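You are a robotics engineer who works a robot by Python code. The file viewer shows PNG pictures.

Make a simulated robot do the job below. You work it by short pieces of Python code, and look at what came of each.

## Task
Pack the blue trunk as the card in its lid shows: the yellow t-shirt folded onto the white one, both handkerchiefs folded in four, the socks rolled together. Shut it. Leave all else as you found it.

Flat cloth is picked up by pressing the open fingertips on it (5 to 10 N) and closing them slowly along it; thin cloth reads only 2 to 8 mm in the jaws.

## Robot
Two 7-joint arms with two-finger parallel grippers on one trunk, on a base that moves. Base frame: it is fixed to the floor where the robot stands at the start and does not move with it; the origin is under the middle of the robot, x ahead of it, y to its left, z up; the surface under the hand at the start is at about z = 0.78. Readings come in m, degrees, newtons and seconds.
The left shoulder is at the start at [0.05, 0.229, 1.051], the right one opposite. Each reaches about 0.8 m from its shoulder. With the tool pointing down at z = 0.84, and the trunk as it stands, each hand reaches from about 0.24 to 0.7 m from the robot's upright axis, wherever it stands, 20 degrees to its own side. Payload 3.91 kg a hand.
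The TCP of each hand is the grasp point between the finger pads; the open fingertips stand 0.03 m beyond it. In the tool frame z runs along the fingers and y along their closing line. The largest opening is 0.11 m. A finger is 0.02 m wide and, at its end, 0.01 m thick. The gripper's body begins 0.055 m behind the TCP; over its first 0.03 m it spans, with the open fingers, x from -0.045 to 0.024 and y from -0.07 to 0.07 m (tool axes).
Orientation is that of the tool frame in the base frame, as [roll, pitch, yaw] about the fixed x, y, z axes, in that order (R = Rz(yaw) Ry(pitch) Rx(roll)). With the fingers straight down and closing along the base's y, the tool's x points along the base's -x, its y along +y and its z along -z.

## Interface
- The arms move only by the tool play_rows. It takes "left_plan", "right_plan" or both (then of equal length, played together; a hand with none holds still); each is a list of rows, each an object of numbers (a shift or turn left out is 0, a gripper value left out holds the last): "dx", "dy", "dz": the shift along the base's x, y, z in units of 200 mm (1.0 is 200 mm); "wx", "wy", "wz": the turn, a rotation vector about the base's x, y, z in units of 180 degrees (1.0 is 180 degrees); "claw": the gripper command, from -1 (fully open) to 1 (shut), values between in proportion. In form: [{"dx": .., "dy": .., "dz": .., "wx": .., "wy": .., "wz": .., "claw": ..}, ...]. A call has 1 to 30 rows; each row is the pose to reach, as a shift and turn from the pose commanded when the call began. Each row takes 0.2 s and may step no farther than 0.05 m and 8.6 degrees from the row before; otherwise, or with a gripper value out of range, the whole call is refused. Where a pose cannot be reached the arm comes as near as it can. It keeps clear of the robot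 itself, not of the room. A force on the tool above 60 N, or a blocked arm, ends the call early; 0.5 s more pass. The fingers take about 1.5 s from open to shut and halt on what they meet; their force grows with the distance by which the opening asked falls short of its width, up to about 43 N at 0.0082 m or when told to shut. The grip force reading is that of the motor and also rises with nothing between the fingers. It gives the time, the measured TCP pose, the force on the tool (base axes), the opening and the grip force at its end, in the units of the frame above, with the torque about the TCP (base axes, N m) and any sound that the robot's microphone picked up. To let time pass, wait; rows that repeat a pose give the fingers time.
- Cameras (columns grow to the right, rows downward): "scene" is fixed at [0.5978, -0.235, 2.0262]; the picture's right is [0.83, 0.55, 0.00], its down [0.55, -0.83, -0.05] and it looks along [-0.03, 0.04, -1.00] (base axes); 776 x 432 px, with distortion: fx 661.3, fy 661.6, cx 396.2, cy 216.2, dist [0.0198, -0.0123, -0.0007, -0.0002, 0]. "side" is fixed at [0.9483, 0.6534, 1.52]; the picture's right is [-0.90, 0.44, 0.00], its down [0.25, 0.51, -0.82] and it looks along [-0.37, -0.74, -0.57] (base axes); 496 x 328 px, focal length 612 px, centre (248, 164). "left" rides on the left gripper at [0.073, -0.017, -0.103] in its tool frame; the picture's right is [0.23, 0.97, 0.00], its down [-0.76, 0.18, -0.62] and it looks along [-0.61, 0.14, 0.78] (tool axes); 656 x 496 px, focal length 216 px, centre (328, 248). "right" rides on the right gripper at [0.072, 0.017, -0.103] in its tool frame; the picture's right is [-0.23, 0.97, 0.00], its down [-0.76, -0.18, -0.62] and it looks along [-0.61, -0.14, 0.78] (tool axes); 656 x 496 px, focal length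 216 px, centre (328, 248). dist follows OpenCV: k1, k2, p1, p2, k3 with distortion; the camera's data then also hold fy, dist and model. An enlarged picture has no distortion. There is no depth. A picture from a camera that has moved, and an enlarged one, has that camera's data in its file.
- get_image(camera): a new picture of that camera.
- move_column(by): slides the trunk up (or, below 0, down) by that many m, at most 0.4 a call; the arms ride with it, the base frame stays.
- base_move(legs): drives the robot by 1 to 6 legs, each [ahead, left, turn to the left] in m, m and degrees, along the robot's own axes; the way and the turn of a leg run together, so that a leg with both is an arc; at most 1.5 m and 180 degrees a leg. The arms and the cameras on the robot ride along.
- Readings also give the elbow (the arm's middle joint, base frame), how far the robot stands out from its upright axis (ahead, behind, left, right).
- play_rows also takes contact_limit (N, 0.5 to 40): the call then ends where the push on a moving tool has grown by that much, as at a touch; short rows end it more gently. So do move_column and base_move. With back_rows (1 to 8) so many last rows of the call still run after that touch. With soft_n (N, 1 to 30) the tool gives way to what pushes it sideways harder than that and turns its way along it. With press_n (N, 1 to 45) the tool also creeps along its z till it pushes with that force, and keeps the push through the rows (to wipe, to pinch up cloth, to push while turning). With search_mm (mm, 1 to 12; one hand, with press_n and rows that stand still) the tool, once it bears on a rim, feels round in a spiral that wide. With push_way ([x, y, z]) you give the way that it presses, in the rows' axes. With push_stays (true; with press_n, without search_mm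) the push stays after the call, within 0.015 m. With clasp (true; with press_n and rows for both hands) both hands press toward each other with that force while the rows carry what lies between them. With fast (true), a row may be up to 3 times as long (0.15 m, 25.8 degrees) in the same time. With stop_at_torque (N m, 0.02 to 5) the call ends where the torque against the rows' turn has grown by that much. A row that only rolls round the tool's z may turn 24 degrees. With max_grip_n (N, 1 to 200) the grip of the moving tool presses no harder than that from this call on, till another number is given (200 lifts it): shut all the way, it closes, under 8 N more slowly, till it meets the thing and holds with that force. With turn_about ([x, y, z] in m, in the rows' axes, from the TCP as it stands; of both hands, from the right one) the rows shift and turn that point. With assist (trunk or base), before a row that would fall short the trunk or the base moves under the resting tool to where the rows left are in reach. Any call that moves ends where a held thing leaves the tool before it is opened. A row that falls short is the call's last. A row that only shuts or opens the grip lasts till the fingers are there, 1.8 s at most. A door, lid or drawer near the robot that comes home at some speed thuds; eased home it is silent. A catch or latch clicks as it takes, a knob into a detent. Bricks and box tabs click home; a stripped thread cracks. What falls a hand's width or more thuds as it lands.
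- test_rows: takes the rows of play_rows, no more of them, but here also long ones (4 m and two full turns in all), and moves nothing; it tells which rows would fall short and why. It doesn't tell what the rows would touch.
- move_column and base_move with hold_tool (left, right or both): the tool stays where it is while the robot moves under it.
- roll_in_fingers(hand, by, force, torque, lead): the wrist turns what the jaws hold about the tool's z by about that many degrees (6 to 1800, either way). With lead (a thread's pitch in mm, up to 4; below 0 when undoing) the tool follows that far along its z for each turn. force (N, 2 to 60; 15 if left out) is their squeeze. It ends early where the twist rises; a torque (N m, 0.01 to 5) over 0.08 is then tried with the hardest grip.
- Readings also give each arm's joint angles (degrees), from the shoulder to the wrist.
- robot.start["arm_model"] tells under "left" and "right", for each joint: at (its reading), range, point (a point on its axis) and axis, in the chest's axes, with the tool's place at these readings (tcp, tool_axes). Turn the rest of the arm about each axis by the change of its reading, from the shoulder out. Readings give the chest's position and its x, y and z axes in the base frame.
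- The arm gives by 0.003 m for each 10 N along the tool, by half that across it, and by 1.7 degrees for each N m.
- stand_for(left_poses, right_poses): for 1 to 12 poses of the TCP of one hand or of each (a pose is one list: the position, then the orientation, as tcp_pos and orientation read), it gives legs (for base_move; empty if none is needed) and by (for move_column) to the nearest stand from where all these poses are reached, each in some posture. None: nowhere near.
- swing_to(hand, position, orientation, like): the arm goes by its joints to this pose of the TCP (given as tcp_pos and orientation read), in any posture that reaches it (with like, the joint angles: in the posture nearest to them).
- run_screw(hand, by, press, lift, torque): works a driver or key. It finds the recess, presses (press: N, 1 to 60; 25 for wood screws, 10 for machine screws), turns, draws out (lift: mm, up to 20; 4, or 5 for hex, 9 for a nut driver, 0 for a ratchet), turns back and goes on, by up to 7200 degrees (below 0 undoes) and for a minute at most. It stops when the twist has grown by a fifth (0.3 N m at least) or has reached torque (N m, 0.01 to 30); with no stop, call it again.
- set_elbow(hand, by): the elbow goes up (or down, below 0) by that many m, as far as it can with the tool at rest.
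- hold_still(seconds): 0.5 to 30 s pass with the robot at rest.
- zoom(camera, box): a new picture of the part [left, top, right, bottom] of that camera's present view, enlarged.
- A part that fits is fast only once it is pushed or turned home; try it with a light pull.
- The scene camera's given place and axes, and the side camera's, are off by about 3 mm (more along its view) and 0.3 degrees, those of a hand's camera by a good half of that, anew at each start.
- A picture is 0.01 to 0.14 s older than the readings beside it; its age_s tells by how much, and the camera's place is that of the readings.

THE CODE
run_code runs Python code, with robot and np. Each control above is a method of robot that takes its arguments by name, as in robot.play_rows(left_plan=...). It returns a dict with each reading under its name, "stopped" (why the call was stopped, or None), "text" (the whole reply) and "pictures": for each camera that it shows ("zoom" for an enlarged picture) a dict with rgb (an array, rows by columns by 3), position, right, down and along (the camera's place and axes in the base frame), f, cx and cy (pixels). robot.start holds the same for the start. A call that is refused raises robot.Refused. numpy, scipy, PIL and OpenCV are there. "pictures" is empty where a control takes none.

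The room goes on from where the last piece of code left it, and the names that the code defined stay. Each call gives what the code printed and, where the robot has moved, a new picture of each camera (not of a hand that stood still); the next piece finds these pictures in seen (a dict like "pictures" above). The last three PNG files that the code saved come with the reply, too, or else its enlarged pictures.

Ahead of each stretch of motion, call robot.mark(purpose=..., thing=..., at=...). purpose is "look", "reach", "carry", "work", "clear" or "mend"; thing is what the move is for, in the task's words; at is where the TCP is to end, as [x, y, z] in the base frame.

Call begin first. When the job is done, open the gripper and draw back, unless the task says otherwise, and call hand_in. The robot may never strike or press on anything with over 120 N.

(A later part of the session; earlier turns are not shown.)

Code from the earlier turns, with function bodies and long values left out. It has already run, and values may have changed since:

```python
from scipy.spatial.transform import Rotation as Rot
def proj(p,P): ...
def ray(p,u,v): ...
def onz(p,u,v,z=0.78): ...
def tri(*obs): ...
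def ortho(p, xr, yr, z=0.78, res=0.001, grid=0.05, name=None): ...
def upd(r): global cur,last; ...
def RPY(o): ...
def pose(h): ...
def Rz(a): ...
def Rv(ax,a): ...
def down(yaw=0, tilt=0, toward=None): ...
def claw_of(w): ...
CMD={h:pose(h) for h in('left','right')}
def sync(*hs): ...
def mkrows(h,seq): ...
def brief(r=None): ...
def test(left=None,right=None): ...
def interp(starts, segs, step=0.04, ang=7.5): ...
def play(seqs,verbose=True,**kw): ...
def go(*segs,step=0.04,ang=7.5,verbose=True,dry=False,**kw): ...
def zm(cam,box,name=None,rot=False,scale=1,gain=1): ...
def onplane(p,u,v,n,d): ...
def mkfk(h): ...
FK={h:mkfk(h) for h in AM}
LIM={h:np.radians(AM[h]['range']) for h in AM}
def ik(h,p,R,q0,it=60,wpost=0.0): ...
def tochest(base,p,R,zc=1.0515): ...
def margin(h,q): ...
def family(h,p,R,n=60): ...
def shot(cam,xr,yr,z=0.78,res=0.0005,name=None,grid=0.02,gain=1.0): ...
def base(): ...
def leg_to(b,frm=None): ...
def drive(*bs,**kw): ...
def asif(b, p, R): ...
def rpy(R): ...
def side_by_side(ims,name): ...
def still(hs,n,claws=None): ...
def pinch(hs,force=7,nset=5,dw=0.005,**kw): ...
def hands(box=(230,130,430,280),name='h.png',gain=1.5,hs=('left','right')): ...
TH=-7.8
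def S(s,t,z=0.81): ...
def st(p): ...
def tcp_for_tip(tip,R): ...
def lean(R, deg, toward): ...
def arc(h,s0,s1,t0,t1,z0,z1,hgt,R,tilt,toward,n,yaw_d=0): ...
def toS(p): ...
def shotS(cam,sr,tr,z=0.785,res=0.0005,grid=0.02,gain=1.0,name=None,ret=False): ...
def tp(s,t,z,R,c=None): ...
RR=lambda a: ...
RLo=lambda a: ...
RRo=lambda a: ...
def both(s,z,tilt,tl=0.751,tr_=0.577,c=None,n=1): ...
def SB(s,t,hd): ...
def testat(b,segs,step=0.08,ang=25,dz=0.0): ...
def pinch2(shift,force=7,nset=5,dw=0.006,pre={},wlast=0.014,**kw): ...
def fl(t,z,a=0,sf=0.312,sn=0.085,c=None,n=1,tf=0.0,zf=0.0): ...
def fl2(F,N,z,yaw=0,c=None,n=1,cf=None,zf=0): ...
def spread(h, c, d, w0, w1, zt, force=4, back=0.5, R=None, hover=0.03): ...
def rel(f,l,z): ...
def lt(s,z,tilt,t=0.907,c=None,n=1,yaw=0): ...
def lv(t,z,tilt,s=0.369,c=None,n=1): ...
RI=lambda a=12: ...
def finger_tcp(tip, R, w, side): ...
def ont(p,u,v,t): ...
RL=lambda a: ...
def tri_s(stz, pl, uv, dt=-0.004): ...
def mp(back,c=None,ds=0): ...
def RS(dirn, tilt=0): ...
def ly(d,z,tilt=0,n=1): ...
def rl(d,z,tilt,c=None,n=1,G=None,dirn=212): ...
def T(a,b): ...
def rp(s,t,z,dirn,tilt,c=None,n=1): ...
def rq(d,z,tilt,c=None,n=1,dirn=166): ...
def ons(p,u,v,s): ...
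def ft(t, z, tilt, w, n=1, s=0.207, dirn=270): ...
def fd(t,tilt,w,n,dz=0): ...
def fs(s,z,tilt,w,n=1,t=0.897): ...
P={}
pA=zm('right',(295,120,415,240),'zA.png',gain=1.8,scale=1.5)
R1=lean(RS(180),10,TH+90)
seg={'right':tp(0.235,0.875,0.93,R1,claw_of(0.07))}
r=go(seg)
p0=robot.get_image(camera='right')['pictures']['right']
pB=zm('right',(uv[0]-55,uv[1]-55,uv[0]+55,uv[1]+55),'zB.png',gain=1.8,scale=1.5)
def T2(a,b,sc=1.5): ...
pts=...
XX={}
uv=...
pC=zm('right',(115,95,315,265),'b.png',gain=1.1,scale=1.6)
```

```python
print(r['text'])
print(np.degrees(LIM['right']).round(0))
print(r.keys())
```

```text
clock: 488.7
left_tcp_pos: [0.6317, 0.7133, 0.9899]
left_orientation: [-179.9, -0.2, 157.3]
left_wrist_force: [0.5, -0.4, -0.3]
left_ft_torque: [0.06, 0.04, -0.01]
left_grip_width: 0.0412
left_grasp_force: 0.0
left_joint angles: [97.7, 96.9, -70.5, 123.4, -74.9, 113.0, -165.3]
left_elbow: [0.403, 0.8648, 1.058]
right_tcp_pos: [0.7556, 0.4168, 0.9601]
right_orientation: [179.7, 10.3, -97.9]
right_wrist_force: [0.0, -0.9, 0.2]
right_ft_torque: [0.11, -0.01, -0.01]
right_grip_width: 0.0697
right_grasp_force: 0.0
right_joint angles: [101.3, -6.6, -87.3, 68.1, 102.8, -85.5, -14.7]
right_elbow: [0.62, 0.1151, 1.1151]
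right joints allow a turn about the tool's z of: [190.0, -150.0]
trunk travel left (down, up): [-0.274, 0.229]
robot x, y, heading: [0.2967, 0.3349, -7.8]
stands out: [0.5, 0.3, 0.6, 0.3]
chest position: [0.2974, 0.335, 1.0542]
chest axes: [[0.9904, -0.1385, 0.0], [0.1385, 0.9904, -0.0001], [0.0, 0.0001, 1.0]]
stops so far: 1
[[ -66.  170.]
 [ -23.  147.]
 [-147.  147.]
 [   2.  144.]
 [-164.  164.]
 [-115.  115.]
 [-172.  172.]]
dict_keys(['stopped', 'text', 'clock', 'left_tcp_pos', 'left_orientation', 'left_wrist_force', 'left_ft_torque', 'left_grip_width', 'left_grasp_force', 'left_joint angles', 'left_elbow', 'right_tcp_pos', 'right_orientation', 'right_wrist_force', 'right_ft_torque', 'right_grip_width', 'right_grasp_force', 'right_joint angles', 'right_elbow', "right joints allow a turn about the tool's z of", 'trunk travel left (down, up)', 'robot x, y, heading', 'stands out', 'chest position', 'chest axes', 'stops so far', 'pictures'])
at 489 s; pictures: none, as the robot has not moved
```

```python
q0=np.radians([101.3,-6.6,-87.3,68.1,102.8,-85.5,-14.7])
t_,R_,pts_,ax_=FK['right'](q0)
print(t_, np.r_[st(pose('right')[0])[:2]]-[-0.21,0.73], pose('right')[0][2]-1.054); print(pts_.round(3))
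HS,HZ,RAD=0.47,0.87,0.355
def Rlid(phi,psi,hand='right',flip=False):
    # S-frame rotation: tool z pitched phi below +u, then yawed psi toward +v about the closing line
    z=np.array([np.cos(np.radians(phi)),0,-np.sin(np.radians(phi))]);x=np.array([0,-1.,0])
    if flip: x=-x
    y=np.cross(z,x);R=Rot.from_matrix(np.c_[x,y,z])
    d=1 if np.cross(y,z)[1]>0 else -1
    return Rot.from_rotvec(y*np.radians(psi)*d)*R
def arc_ik(h,bs,bt,cz,ph0,ph1,psi,flip=False,qs=None,th=0.76,n=9):
    best=None
    angs=np.linspace(97,2,n)
    def tgt(i):
        a=np.radians(angs[i]);ph=ph0+(ph1-ph0)*i/(n-1)
        return np.array([HS-RAD*np.cos(a)-bs,th-bt,HZ+RAD*np.sin(a)-cz]),Rlid(ph,psi,h,flip).as_matrix()
    starts=[ik(h,*tgt(0),qs)[0]] if qs is not None else [o[1] for o in family(h,*tgt(0),n=12)]
    for q in starts:
        Q=[];E=[];W=[]
        for i in range(n):
            q,e=ik(h,*tgt(i),q);Q.append(q);E.append(e);W.append(FK[h](q)[2][[3,5]])
        m=min(margin(h,q) for q in Q);sc=(max(E)<1e-3,m)
        if best is None or sc>best[0]: best=(sc,np.degrees(Q),np.array(W),max(E))
    return best
for bs in(-0.21,-0.28):
  for ph0,ph1 in((20,45),(30,60),(10,30),(30,80)):
    for psi in(0,20,35):
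        b=arc_ik('right',bs,0.73,1.054,ph0,ph1,psi,qs=q0)
        print(bs,ph0,ph1,psi,b[0][0],round(b[0][1]),round(b[3],3),b[1][0].round(0),b[1][-1].round(0),'wrist end',b[2][-1,1].round(2))
```

```text
[ 0.4427  0.1444 -0.0942] [0.4442 0.1396] -0.0939000000000001
[[ 0.05  -0.165  0.   ]
 [ 0.05  -0.229  0.   ]
 [ 0.141 -0.218  0.018]
 [ 0.35  -0.174  0.061]
 [ 0.393 -0.086  0.073]
 [ 0.444  0.11   0.093]
 [ 0.443  0.12   0.039]]
-0.21 20 45 0 True 9 0.0 [117. -14. -97.  24.  66. -55. -42.] [ 113.   -5. -110.  129.   62.  -91.   48.] wrist end [ 0.19  0.03 -0.04]
-0.21 20 45 20 True 4 0.0 [113.  -0. -85.  39.  72. -44. -54.] [ 102.   11. -109.  140.   37.  -84.   40.] wrist end [ 0.2  -0.03 -0.05]
-0.21 20 45 35 False 2 0.008 [107.   3. -73.  37.  87. -41. -79.] [  91.   26. -107.  142.   21.  -70.   29.] wrist end [ 0.22 -0.08 -0.06]
-0.21 30 60 0 False 2 0.326 [117. -21. -97.   4.  81. -60. -60.] [  94.  -21. -100.    4.  104.  -95.  -64.] wrist end [0.61 0.01 0.04]
-0.21 30 60 20 True 9 0.0 [115. -12. -78.  14.  84. -53. -73.] [ 101.   18. -103.  135.   55.  -73.   31.] wrist end [ 0.24 -0.03 -0.02]
-0.21 30 60 35 True 5 0.0 [112.  -8. -67.  13.  95. -52. -90.] [ 90.  30. -99. 139.  42. -62.  23.] wrist end [ 0.25 -0.08 -0.04]
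-0.21 10 30 0 True 10 0.0 [ 117.   -7. -103.   40.   52.  -51.  -22.] [ 112.  -13. -116.  131.   52. -103.   58.] wrist end [ 0.16  0.03 -0.08]
-0.21 10 30 20 False 2 0.003 [112.   5. -91.  50.  57. -36. -38.] [ 100.    4. -117.  141.   21.  -98.   44.] wrist end [ 0.17 -0.04 -0.08]
-0.21 10 30 35 False 2 0.023 [106.   8. -78.  47.  80. -30. -72.] [  96.   17. -121.  142.    2.  -81.   38.] wrist end [ 0.2  -0.07 -0.1 ]
-0.21 30 80 0 False 2 0.272 [117. -21. -97.   4.  81. -60. -60.] [  92.  -21.  -99.    4.  108. -106.  -63.] wrist end [0.61 0.01 0.02]
-0.21 30 80 20 True 11 0.0 [115. -12. -78.  14.  84. -53. -73.] [ 97.  23. -95. 126.  79. -67.  15.] wrist end [ 0.29 -0.04  0.  ]
-0.21 30 80 35 True 11 0.0 [112.  -8. -67.  13.  95. -52. -90.] [ 89.  32. -93. 131.  71. -55.  11.] wrist end [ 0.3  -0.08 -0.02]
-0.28 20 45 0 False 2 0.309 [ 111.  -20. -111.    4.   86.  -46.  -55.] [  93.  -21. -100.    4.   96.  -79.  -64.] wrist end [0.61 0.01 0.02]
-0.28 20 45 20 False 14 0.056 [109.  -7. -93.  21.  91. -37. -70.] [ 112.   14. -118.  130.   39.  -65.   39.] wrist end [ 0.27 -0.04 -0.05]
-0.28 20 45 35 False 11 0.061 [103.  -5. -69.  21.  94. -39. -95.] [  87.   32. -101.  132.   27.  -59.   15.] wrist end [ 0.29 -0.08 -0.06]
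-0.28 30 60 0 False 2 0.267 [ 112.  -20. -101.    4.   85.  -56.  -61.] [ 93. -21. -99.   4. 100. -89. -65.] wrist end [0.61 0.01 0.03]
-0.28 30 60 20 False 2 0.266 [112.  -5. -92.  24.  93. -45. -68.] [  92.  -21. -102.    4.  118.  -82.  -75.] wrist end [0.61 0.01 0.02]
-0.28 30 60 35 False 2 0.266 [105.  -5. -70.  21.  95. -48. -89.] [ 89. -21. -90.   4. 119. -78. -86.] wrist end [ 0.61  0.01 -0.01]
-0.28 10 30 0 False 2 0.05 [ 115.  -14. -132.   21.   87.  -36.  -31.] [ 135.  -21. -130.  123.   58.  -71.   65.] wrist end [ 0.23  0.03 -0.08]
-0.28 10 30 20 False 10 0.03 [ 111.   -8. -104.   20.   94.  -24.  -67.] [ 117.    2. -129.  132.   24.  -76.   55.] wrist end [ 0.24 -0.04 -0.08]
-0.28 10 30 35 False 2 0.328 [ 105.  -13.  -59.    5.  101.  -32. -120.] [  80.  -21.  -91.    4.  129.  -46. -118.] wrist end [ 0.6   0.01 -0.1 ]
-0.28 30 80 0 False 2 0.212 [ 112.  -20. -101.    4.   85.  -56.  -61.] [  92.  -21.  -97.    4.  105. -101.  -64.] wrist end [0.61 0.01 0.02]
-0.28 30 80 20 False 15 0.061 [112.  -5. -92.  24.  93. -45. -68.] [ 107.   22. -106.  113.   90.  -55.    1.] wrist end [ 0.36 -0.04  0.  ]
-0.28 30 80 35 False 18 0.079 [105.  -5. -70.  21.  95. -48. -89.] [ 88.  32. -91. 117.  81. -53.  -6.] wrist end [ 0.37 -0.08 -0.02]
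at 489 s; pictures: none, as the robot has not moved
```

```python
def RL(phi,psi=20): return Rz(TH)*Rlid(phi,psi)
sync()
Rg=RL(22,20)
print(Rlid(22,20).as_matrix().round(2))
seg={'right':(S(0.385,0.725,1.275),Rg,claw_of(0.05))}
print(go(seg,dry=True))
robot.mark(purpose='reach',thing='lid of the blue trunk',at=list(map(float,seg['right'][0])))
r=go(seg)
```

```text
[[ 0.32 -0.37  0.87]
 [-0.94  0.    0.34]
 [-0.13 -0.93 -0.35]]
(10, 'every row is in reach')
t 491.1 stopped None base [0.2967, 0.3349, -7.8] chest [0.2974, 0.3351, 1.0536]
  left [0.6317, 0.7134, 0.9898] [-179.9, -0.2, 157.3] F [0.8, 0.1, -0.2] w 0.0412 g 0.1 q [97.7, 96.9, -70.4, 123.4, -74.8, 113.1, -165.3] el [0.403, 0.8648, 1.058]
  right [0.8861, 0.2533, 1.2745] [-110.7, 6.9, -79.4] F [-0.2, -0.5, -0.1] w 0.0496 g 0.0 q [123.7, 18.3, -84.5, 76.7, 70.3, -60.6, -34.1] el [0.5511, -0.0111, 1.2218]
at 491 s; pictures: scene, right, side
```

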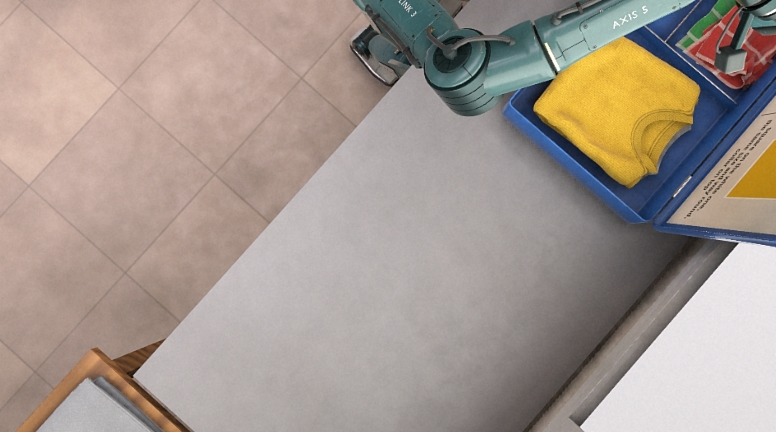

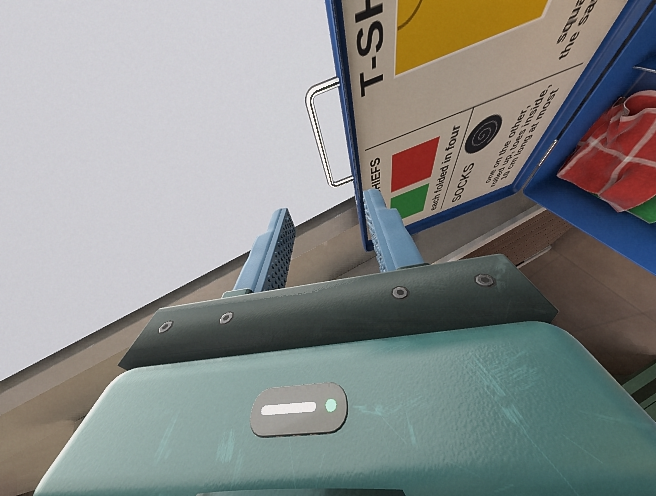

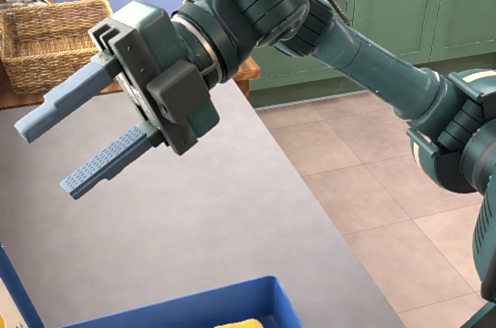

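```python
pH1=zm('right',(270,60,410,260),'h1.png',gain=1.2,scale=1.8)
pF1=robot.get_image(camera='right')['pictures']['right']
print(toS(pH1)['position'],pH1['rgb'].shape)
pH1b=zm('right',(290,65,370,125),'h1b.png',gain=1.2,scale=1.5)
pH1c=zm('right',(305,150,385,210),'h1c.png',gain=1.2,scale=1.5)
```

```text
[0.3111 0.6218 1.286 ] (496, 656, 3)
at 491 s; pictures: h1.png, h1b.png, h1c.png
```

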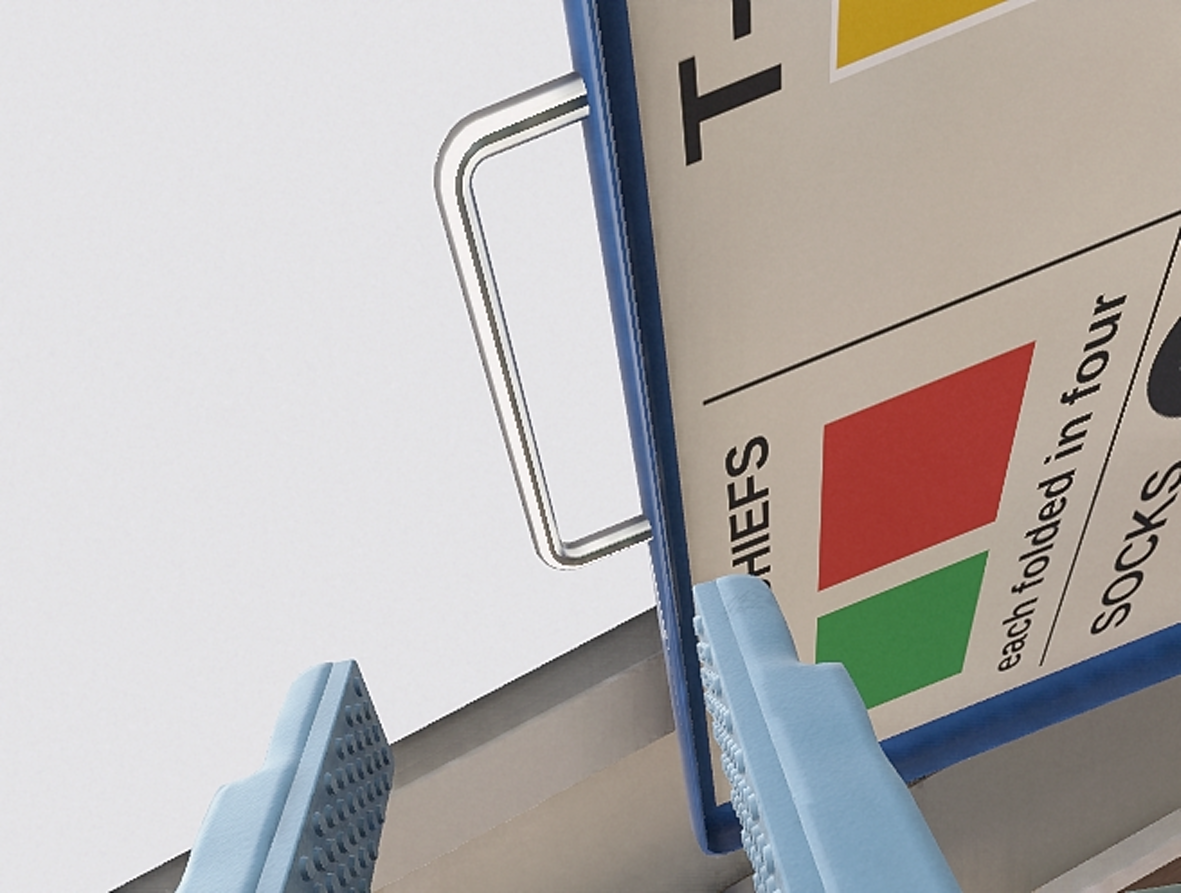

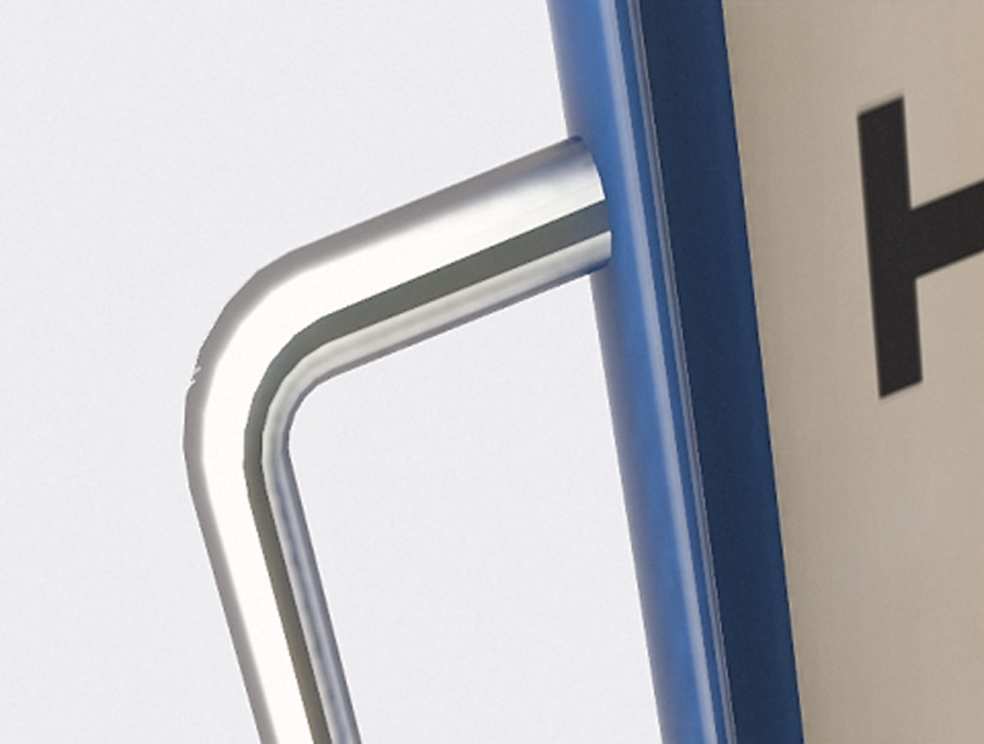

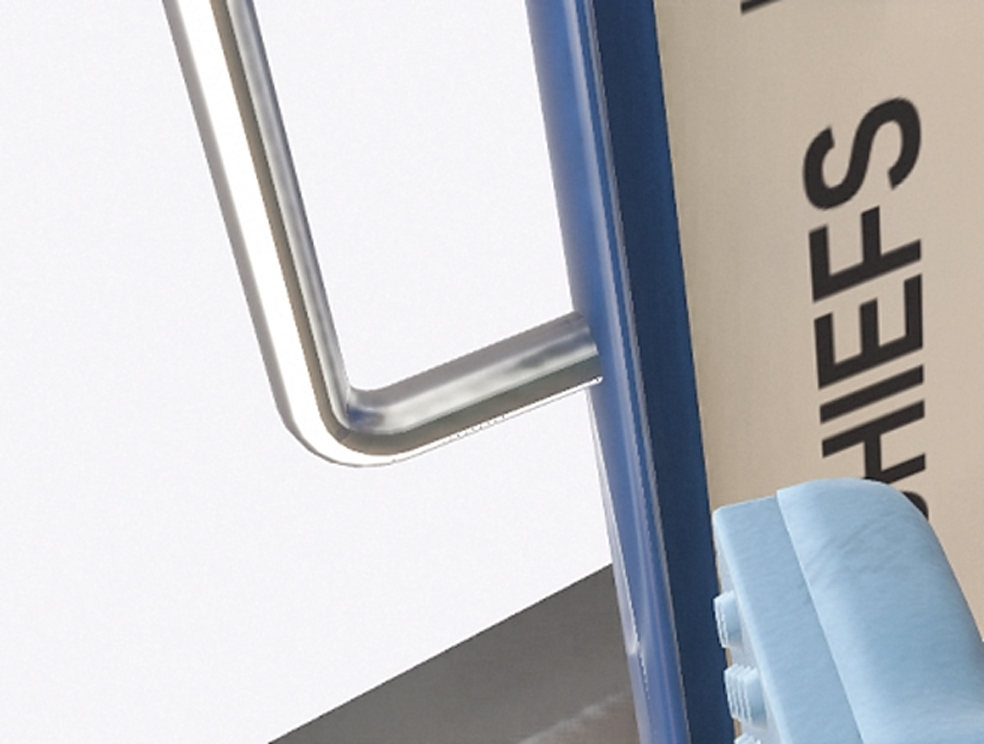

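```python
k=1.8
feat={'c1':(450,152),'c2':(555,565),'r1':(583,97),'r2':(650,528),'lidcorner':(708,850)}
for s in(0.49,0.50,0.51,0.52,0.53,0.54):
    print(s,{n:ons(pH1,u/k,v/k,s)[1:].round(3).tolist() for n,(u,v) in feat.items()})
# hinge and lid edge from the scene camera
ps=robot.get_image(camera='scene')['pictures']['scene']
print(toS(ps)['position'])
pz=zm('scene',(620,150,776,260),'s.png',gain=1.3,scale=1.5)
pH1d=zm('right',(480,60,656,240),'h1d.png',gain=1.4,scale=1.5)
```

```text
0.49 {'c1': [0.696, 1.232], 'c2': [0.789, 1.232], 'r1': [0.697, 1.206], 'r2': [0.793, 1.205], 'lidcorner': [0.962, 1.2]}
0.5 {'c1': [0.7, 1.229], 'c2': [0.799, 1.229], 'r1': [0.701, 1.202], 'r2': [0.803, 1.201], 'lidcorner': [0.981, 1.195]}
0.51 {'c1': [0.704, 1.226], 'c2': [0.808, 1.226], 'r1': [0.706, 1.198], 'r2': [0.812, 1.196], 'lidcorner': [1.0, 1.191]}
0.52 {'c1': [0.708, 1.223], 'c2': [0.817, 1.223], 'r1': [0.71, 1.193], 'r2': [0.822, 1.192], 'lidcorner': [1.019, 1.186]}
0.53 {'c1': [0.713, 1.22], 'c2': [0.827, 1.22], 'r1': [0.714, 1.189], 'r2': [0.831, 1.187], 'lidcorner': [1.038, 1.181]}
0.54 {'c1': [0.717, 1.217], 'c2': [0.836, 1.217], 'r1': [0.718, 1.184], 'r2': [0.841, 1.183], 'lidcorner': [1.058, 1.176]}
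[0.1664 0.2025 2.0262]
at 491 s; pictures: s.png, h1d.png
```

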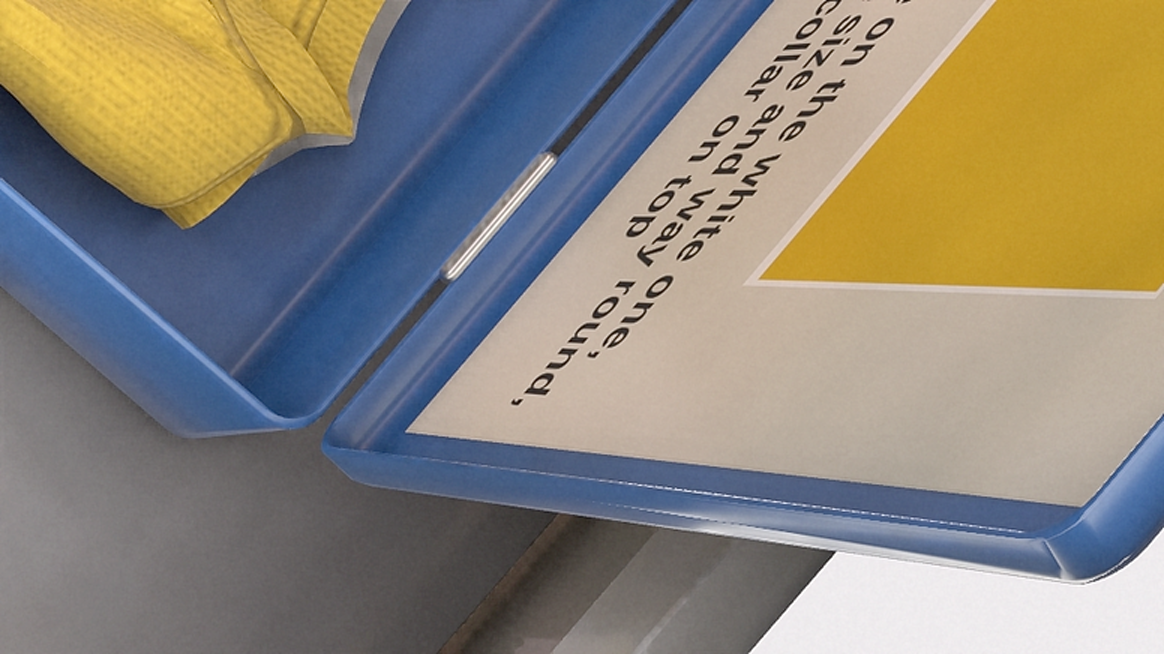

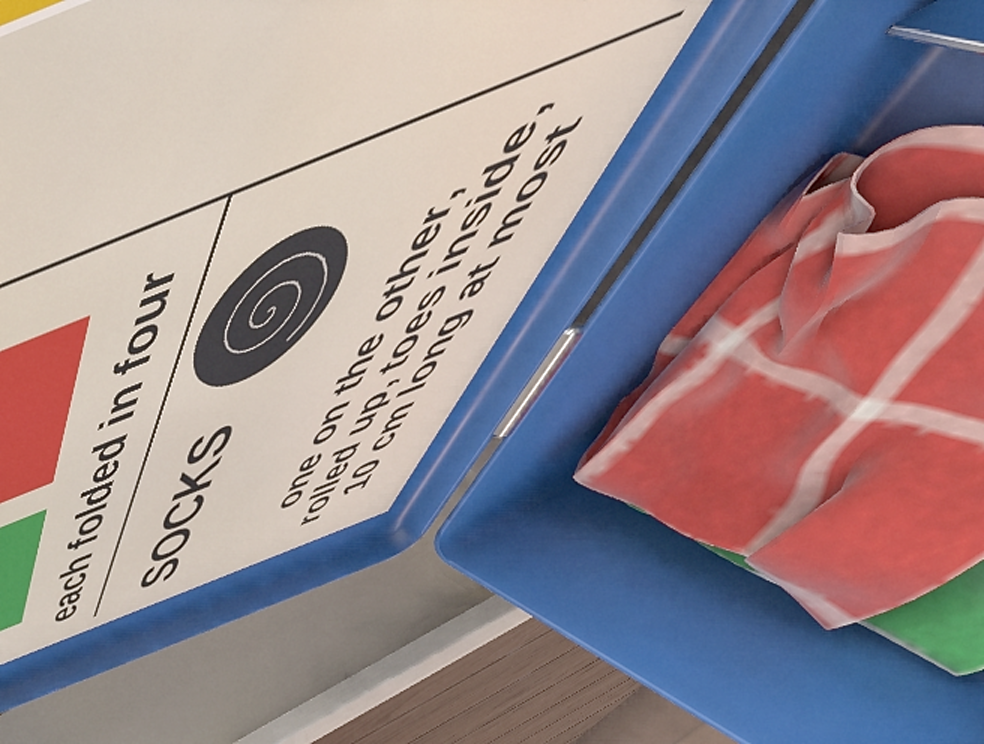

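```python
psc=ps
print('hinge',tri_s((0.4865,0.933,0.80),pH1d,(572/1.5,330/1.5),dt=-0.004),tri_s((0.4865,0.933,0.80),pH1d,(572/1.5,330/1.5),dt=0.0))
sync()
BAR=np.array([0.515,0.759,1.2245])
Rg=RL(27,20);zt=Rg.apply([0,0,1])
pg=S(*BAR)-0.015*zt
pre=pg-0.042*zt
print(go({'right':(pre,Rg,claw_of(0.024))},{'right':(pg,Rg,None)},dry=True))
robot.mark(purpose='reach',thing='handle of the lid',at=list(map(float,pg)))
r=go({'right':(pre,Rg,claw_of(0.024)),'n':4})
p0=robot.get_image(camera='right')['pictures']['right']
print(proj(p0,[S(0.515,0.706,1.2245),S(0.515,0.812,1.2245)]))
pH2=zm('right',(240,50,420,290),'h2.png',gain=1.2,scale=1.8)
```

```text
hinge (array([0.4783, 0.916 , 0.8273]), np.float64(0.0031438439763561573)) (array([0.4815, 0.9243, 0.8172]), np.float64(0.001501932153942212))
(5, 'every row is in reach')
t 492.8 stopped None base [0.2967, 0.3349, -7.8] chest [0.2974, 0.335, 1.0536]
  left [0.6318, 0.7132, 0.9899] [-179.9, -0.2, 157.3] F [0.4, -0.2, -0.2] w 0.0412 g 0.0 q [97.7, 96.8, -70.4, 123.4, -74.8, 113.1, -165.3] el [0.403, 0.8648, 1.058]
  right [0.9686, 0.2561, 1.2491] [-115.5, 9.0, -80.0] F [0.0, -0.8, 0.0] w 0.0235 g 0.1 q [117.4, 5.9, -82.3, 49.5, 76.2, -56.4, -50.8] el [0.5849, 0.0511, 1.1992]
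[[308.1532 132.6306]
 [339.0289 232.7324]]
at 493 s; pictures: scene, right, side, h2.png
```

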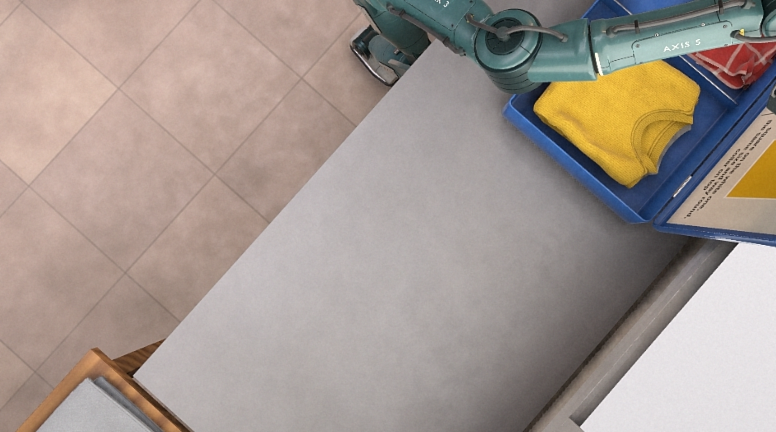

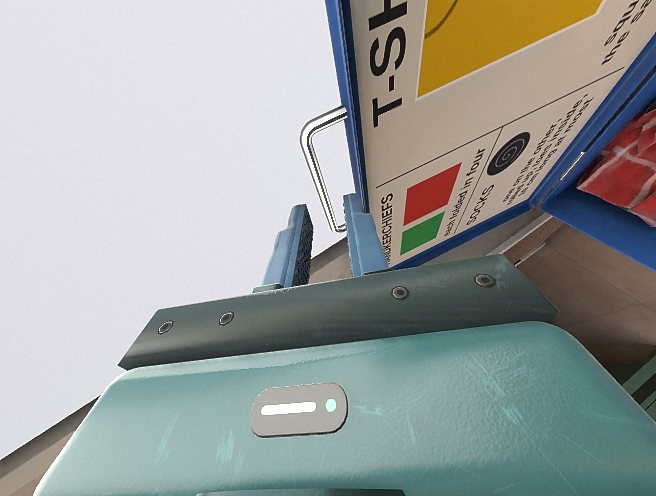

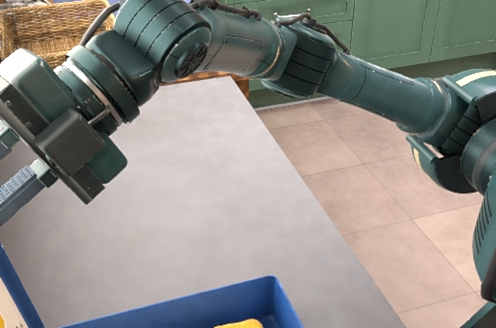

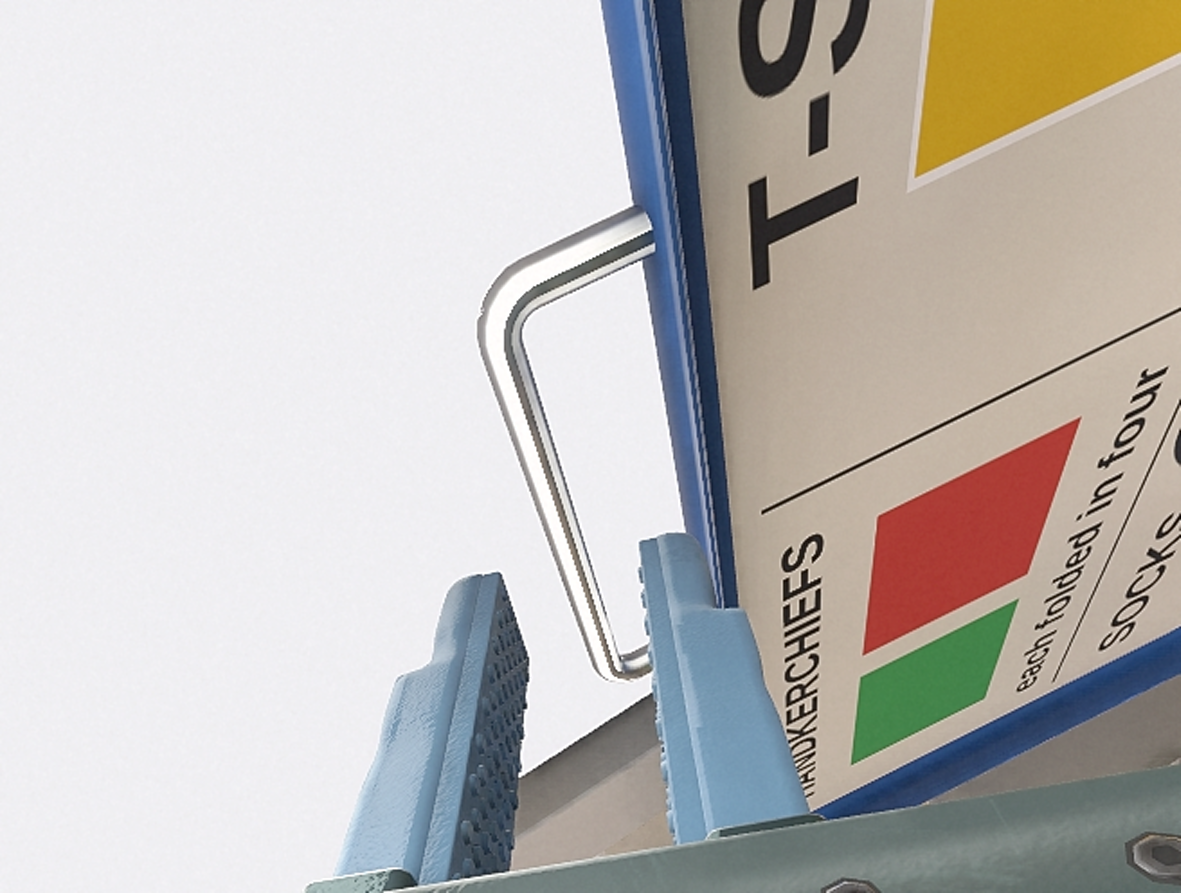

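```python
k=1.8
def T12(a,b): 
    X,e=tri((toS(pH1),a[0]/k,a[1]/k),(toS(pH2),b[0]/k,b[1]/k));return X.round(4),np.round(e,4)
print('root',T12((583,97),(648,232)))
print('root top',T12((578,72),(640,206)))
print('corner1',T12((463,147),(508,293)))
print('corner2',T12((560,556),(617,668)))
print('line end',T12((704,403),(763,512)))
print('red corner',T12((1035,341),(1081,417)))
print('yellow corner',T12((837,69),(916,178)))
for s in(0.51,0.515,0.52,0.525):
    print(s,ons(pH1,492/k,340/k,s).round(4),ons(pH2,548/k,495/k,s).round(4))
# hinge: ends of the left barrel
print('hinge a',tri((toS(pH1d),572/1.5,330/1.5),(toS(pC),241/1.6,768/1.6),(toS(P['right']),178/2,544/2)))
print('hinge b',tri((toS(pH1d),500/1.5,434/1.5),(toS(pC),67/1.6,646/1.6),(toS(P['right']),50/2,494/2)))
print('hinge a2',tri((toS(pH1d),572/1.5,330/1.5),(toS(pC),67/1.6,646/1.6),(toS(P['right']),50/2,494/2)))
print('hinge b2',tri((toS(pH1d),500/1.5,434/1.5),(toS(pC),241/1.6,768/1.6),(toS(P['right']),178/2,544/2)))
for z in(0.865,0.87,0.875): print(z,st(onz(pz,450/1.5,276/1.5,z)),st(onz(pz,549/1.5,158/1.5,z)))
```

```text
root (array([0.5252, 0.7123, 1.1913]), array([0.0006, 0.0006]))
root top (array([0.5281, 0.7091, 1.1904]), array([0.0007, 0.0007]))
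corner1 (array([0.5338, 0.7144, 1.2166]), array([0.0008, 0.0008]))
corner2 (array([0.5244, 0.8191, 1.221 ]), array([0.0012, 0.0012]))
line end (array([0.5226, 0.7926, 1.1704]), array([0.0009, 0.0009]))
red corner (array([0.5079, 0.8156, 1.0681]), array([0.0008, 0.0008]))
yellow corner (array([0.5209, 0.7276, 1.1321]), array([0.0006, 0.0006]))
0.51 [0.51   0.7411 1.2274] [0.51   0.7388 1.2299]
0.515 [0.515  0.7441 1.2259] [0.515  0.7432 1.2283]
0.52 [0.52   0.7471 1.2244] [0.52   0.7477 1.2267]
0.525 [0.525  0.7501 1.223 ] [0.525  0.7521 1.2252]
hinge a (array([0.4616, 0.9227, 0.8693]), [0.026176058651119487, 0.013232736488833455, 0.013013404602609413])
hinge b (array([0.4473, 0.8914, 0.8913]), [0.0244143421694854, 0.0113566832986261, 0.013339451057592542])
hinge a2 (array([0.4595, 0.8867, 0.8768]), [0.00046117896860826084, 0.0005529184258939689, 0.0008345575341393617])
hinge b2 (array([0.4592, 0.9341, 0.8753]), [0.0003178925706537261, 0.0010324347251538964, 0.0008236109371328624])
0.865 [0.4714 0.593 ] [0.4707 0.639 ]
0.87 [0.4701 0.5913] [0.4694 0.6371]
0.875 [0.4688 0.5896] [0.4681 0.6353]
at 493 s; pictures: none, as the robot has not moved
```

```python
sync()
BAR=np.array([0.519,0.761,1.2255])
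pg=S(*BAR)-0.014*zt
robot.mark(purpose='reach',thing='handle of the lid',at=list(map(float,pg)))
r=go({'right':(pg,Rg,None),'n':4},contact_limit=5)
if not r['stopped']:
    r=go({'right':(None,None,1.0),'n':2},max_grip_n=12)
print(r['right_ft_torque'])
pH3=zm('right',(240,110,420,290),'h3.png',gain=1.2,scale=1.6)
```

```text
t 495.1 stopped None base [0.2967, 0.3349, -7.8] chest [0.2974, 0.3351, 1.0536]
  left [0.6318, 0.7133, 0.9898] [-179.9, -0.2, 157.3] F [0.6, -0.3, -0.5] w 0.0412 g 0.1 q [97.7, 96.8, -70.4, 123.4, -74.8, 113.1, -165.3] el [0.403, 0.8648, 1.058]
  right [1.0108, 0.2675, 1.2317] [-115.5, 9.1, -79.9] F [0.1, -0.7, -0.3] w 0.0235 g 0.0 q [114.5, -5.4, -79.6, 27.9, 78.7, -52.0, -63.3] el [0.597, 0.1111, 1.1841]
t 496.9 stopped None base [0.2967, 0.3349, -7.8] chest [0.2971, 0.3349, 1.0536]
  left [0.6315, 0.7131, 0.99] [-179.9, -0.1, 157.3] F [0.6, -0.2, -0.1] w 0.0412 g 0.0 q [97.7, 96.9, -70.5, 123.4, -74.8, 113.1, -165.3] el [0.403, 0.8648, 1.058]
  right [1.0106, 0.2671, 1.2344] [-115.3, 9.2, -79.7] F [1.2, -1.9, 5.0] w 0.0076 g 33.5 q [114.6, -5.8, -79.2, 27.1, 78.9, -52.0, -64.1] el [0.5971, 0.1131, 1.1849]
[0.16, -0.07, 0.15]
at 497 s; pictures: scene, right, side, h3.png
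```

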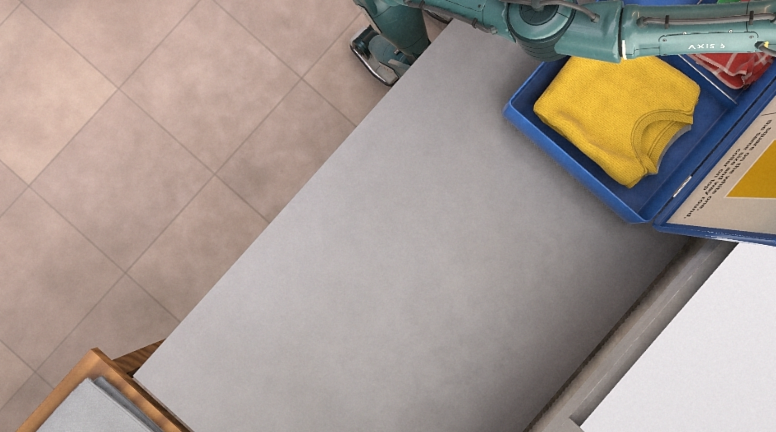

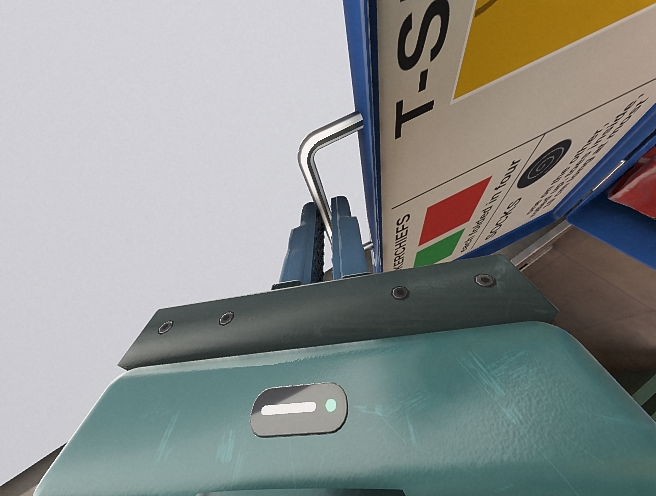

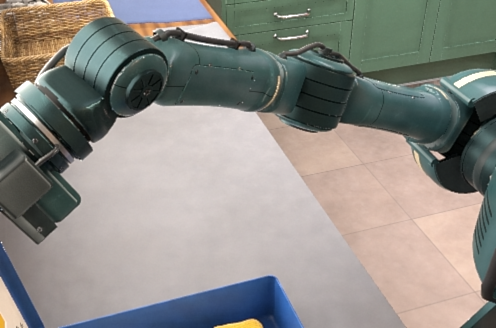

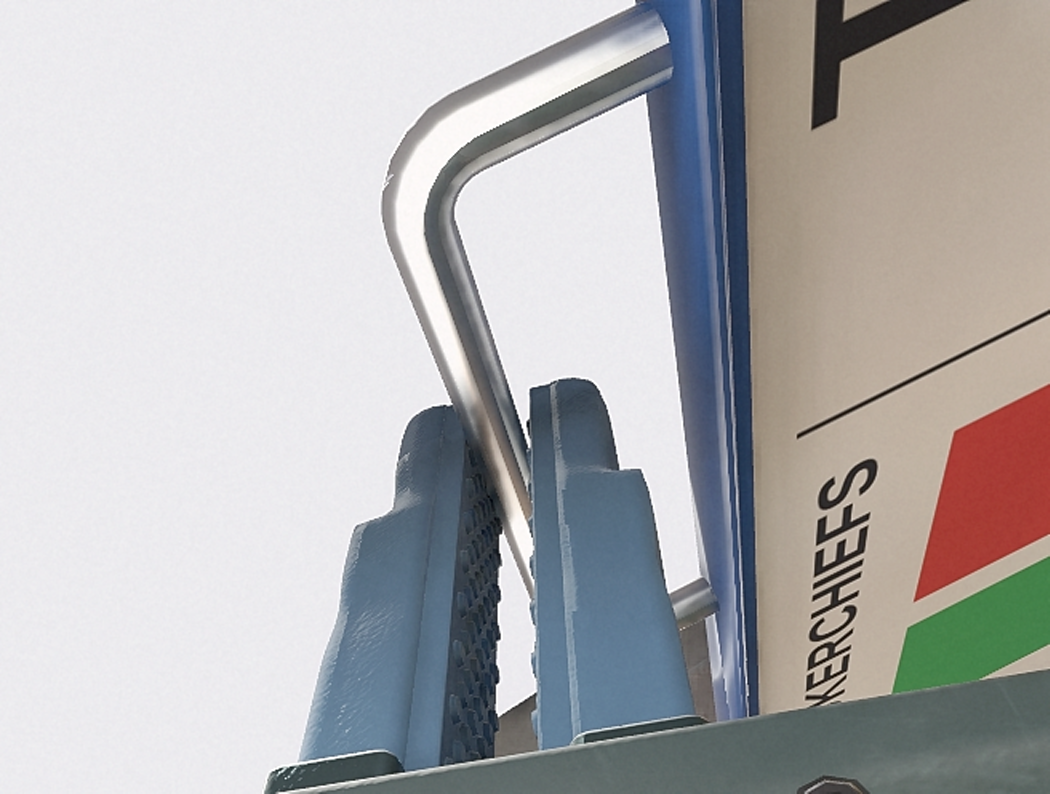

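```python
k3=1.6
def T3(a,b,c):
    X,e=tri((toS(pH1),a[0]/k,a[1]/k),(toS(pH2),b[0]/k,b[1]/k),(toS(pH3),c[0]/k3,c[1]/k3));return X.round(4),np.round(e,4)
print('root',T3((583,97),(648,232),(660,42)))
print('corner',T3((463,147),(508,293),(432,165)))
print('line end',T3((704,403),(763,512),(798,437)))
print('root2',tri((toS(pH1),650/k,528/k),(toS(pH3),708/k3,597/k3)))
p,R=pose('right')
for s in(0.515,0.52,0.525,0.53):
    a=ons(pH3,660/k3,42/k3,s-0.005);b=ons(pH3,708/k3,597/k3,s-0.005)
    c1=ons(pH3,432/k3,280/k3,s);c2=ons(pH3,478/k3,400/k3,s)
    w=S(s,0.761,c2[2]);print(s,a.round(3),b.round(3),round((a[1]+b[1])/2,4),c1.round(4),c2.round(4),'tool',R.inv().apply(w-p).round(4))
print(st(p),p[2])
```

```text
root (array([0.5251, 0.7124, 1.1916]), array([0.0008, 0.0003, 0.0005]))
corner (array([0.5212, 0.7085, 1.2215]), array([0.0017, 0.001 , 0.0015]))
line end (array([0.5211, 0.7914, 1.172 ]), array([0.0015, 0.0004, 0.0013]))
root2 (array([0.5181, 0.8198, 1.1949]), [0.0019769366502949853, 0.001976936650294967])
0.515 [0.51  0.703 1.202] [0.51  0.803 1.202] 0.7528 [0.515  0.7163 1.2288] [0.515  0.7348 1.2286] tool [-0.0014  0.0017  0.0107]
0.52 [0.515 0.706 1.199] [0.515 0.813 1.199] 0.7595 [0.52   0.7203 1.2274] [0.52   0.7399 1.2272] tool [0.0003 0.0007 0.0155]
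0.525 [0.52  0.709 1.195] [0.52  0.823 1.196] 0.7661 [0.525  0.7243 1.2261] [0.525  0.7451 1.2259] tool [ 0.0021 -0.0004  0.0203]
0.53 [0.525 0.713 1.192] [0.525 0.833 1.193] 0.7728 [0.53   0.7283 1.2247] [0.53   0.7502 1.2245] tool [ 0.0038 -0.0014  0.025 ]
[0.5072 0.7559] 1.2344
at 497 s; pictures: none, as the robot has not moved
```

```python
sync()
HS,HZ=0.466,0.872
B0=np.array([0.5225,0.761,1.2262])
RAD=np.hypot(B0[0]-HS,B0[2]-HZ);A0=np.degrees(np.arctan2(B0[2]-HZ,HS-B0[0]))
p,R=pose('right');off0=R.inv().apply(S(*B0)-p);print(RAD,A0,off0)
def lidpose(a,ds=0.0,dz=0.0):
    f=(A0-a)/A0
    phi=27+28*f**1.5
    Rr=RL(phi,20)
    g=min(1,max(0,f)*2.5)
    off=off0*(1-g)+np.array([0,0,0.013])*g
    b=S(HS-RAD*np.cos(np.radians(a))+ds,0.761,HZ+RAD*np.sin(np.radians(a))+dz)
    return (b-Rr.apply(off),Rr,None)
print(go(*[{'right':lidpose(a)} for a in np.linspace(A0-4,0,25)],dry=True))
angs=[98.5,97,95,92.5,89.5,86,82,78,74,70,66.5,63.5,62]
robot.mark(purpose='work',thing='lid of the blue trunk',at=list(map(float,lidpose(1)[0])))
r=go(*[{'right':lidpose(a)} for a in angs])
print(r['right_ft_torque'],[l for l in r['text'].split('\n') if 'sound' in l or 'hear' in l])
pH4=zm('right',(240,110,420,290),'h4.png',gain=1.2,scale=1.4)
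```

```text
0.3586779753483617 99.06314644692158 [0.0012 0.0004 0.018 ]
(25, 'every row is in reach')
t 499.9 stopped None base [0.2967, 0.3349, -7.8] chest [0.2962, 0.3341, 1.0537]
  left [0.6307, 0.7122, 0.9908] [180.0, -0.1, 157.3] F [0.9, -0.4, -0.4] w 0.0412 g 0.1 q [97.7, 96.9, -70.4, 123.4, -74.8, 113.1, -165.3] el [0.403, 0.8648, 1.058]
  right [0.7893, 0.2931, 1.1969] [-121.4, 10.4, -81.1] F [-6.0, -9.5, 6.8] w 0.0076 g 33.2 q [124.6, 21.4, -84.5, 99.2, 73.8, -71.3, -14.4] el [0.542, -0.0261, 1.223]
[-0.2, -0.15, -0.02] []
at 500 s; pictures: scene, right, side, h4.png
```

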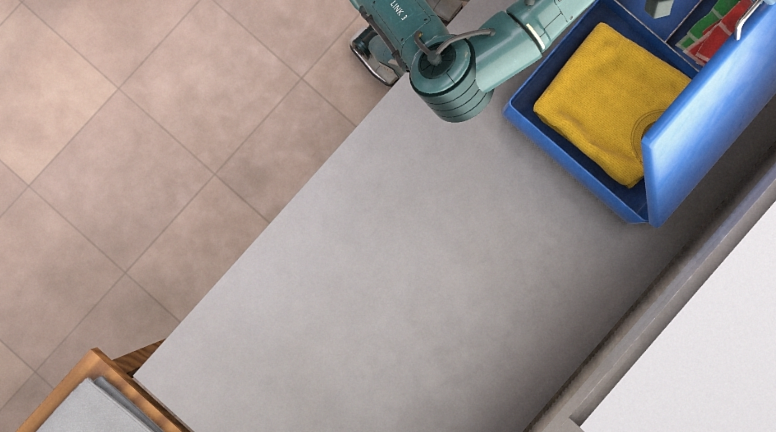

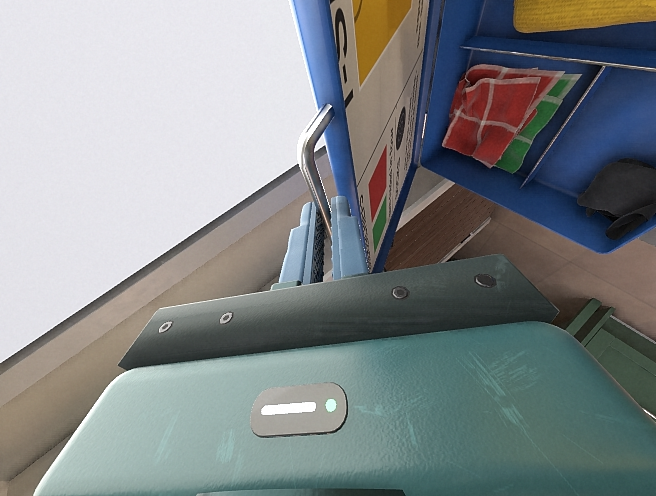

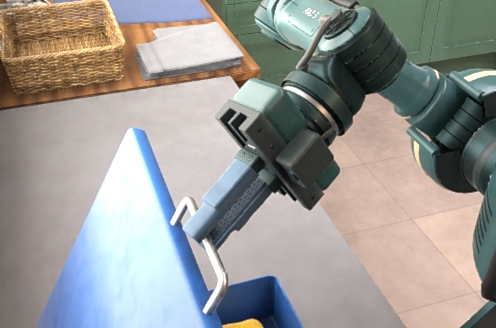

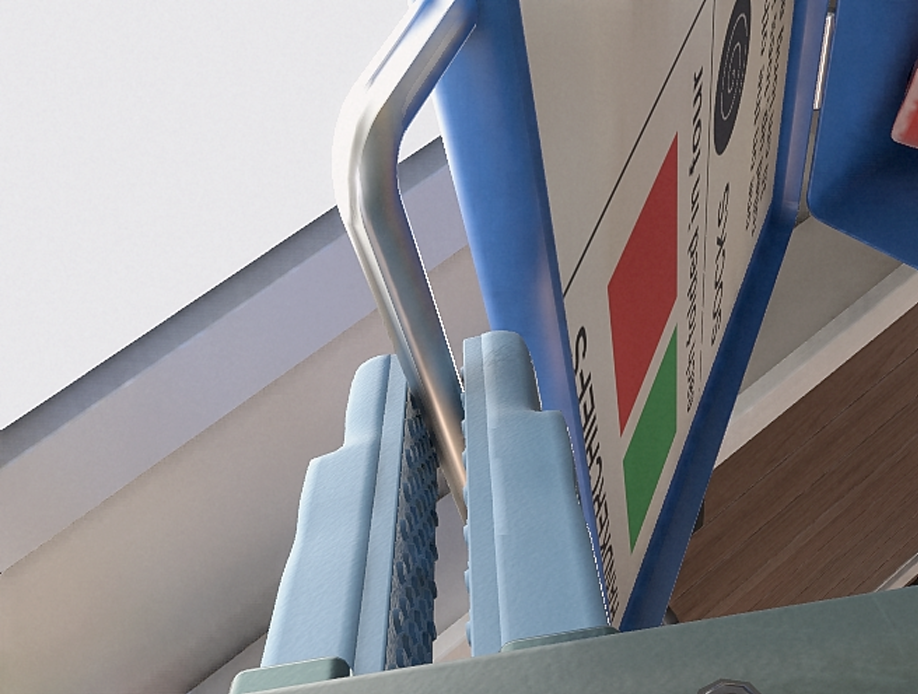

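```python
zm('side',(140,160,280,326),'a.png',gain=1.1,scale=1.8)
pS=zm('right',(556,130,656,270),'b.png',gain=2.0,scale=1.6)
p,R=pose('right');print(st(p),p[2],st(CMD['right'][0]),CMD['right'][0][2])
print(r['text'])
```

```text
[0.2844 0.7517] 1.1969 [0.2872 0.7565] 1.1956272506282755
clock: 499.9
left_tcp_pos: [0.6307, 0.7122, 0.9908]
left_orientation: [180.0, -0.1, 157.3]
left_wrist_force: [0.9, -0.4, -0.4]
left_ft_torque: [0.05, 0.1, -0.01]
left_grip_width: 0.0412
left_grasp_force: 0.1
left_joint angles: [97.7, 96.9, -70.4, 123.4, -74.8, 113.1, -165.3]
left_elbow: [0.403, 0.8648, 1.058]
right_tcp_pos: [0.7893, 0.2931, 1.1969]
right_orientation: [-121.4, 10.4, -81.1]
right_wrist_force: [-6.0, -9.5, 6.8]
right_ft_torque: [-0.2, -0.15, -0.02]
right_grip_width: 0.0076
right_grasp_force: 33.2
right_joint angles: [124.6, 21.4, -84.5, 99.2, 73.8, -71.3, -14.4]
right_elbow: [0.542, -0.0261, 1.223]
right joints allow a turn about the tool's z of: [230.0, -160.0]
trunk travel left (down, up): [-0.274, 0.229]
robot x, y, heading: [0.2967, 0.3349, -7.8]
stands out: [0.53, 0.3, 0.6, 0.38]
chest position: [0.2962, 0.3341, 1.0537]
chest axes: [[0.9903, -0.1387, 0.0013], [0.1387, 0.9903, 0.0015], [-0.0015, -0.0013, 1.0]]
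stops so far: 1
at 500 s; pictures: a.png, b.png
```

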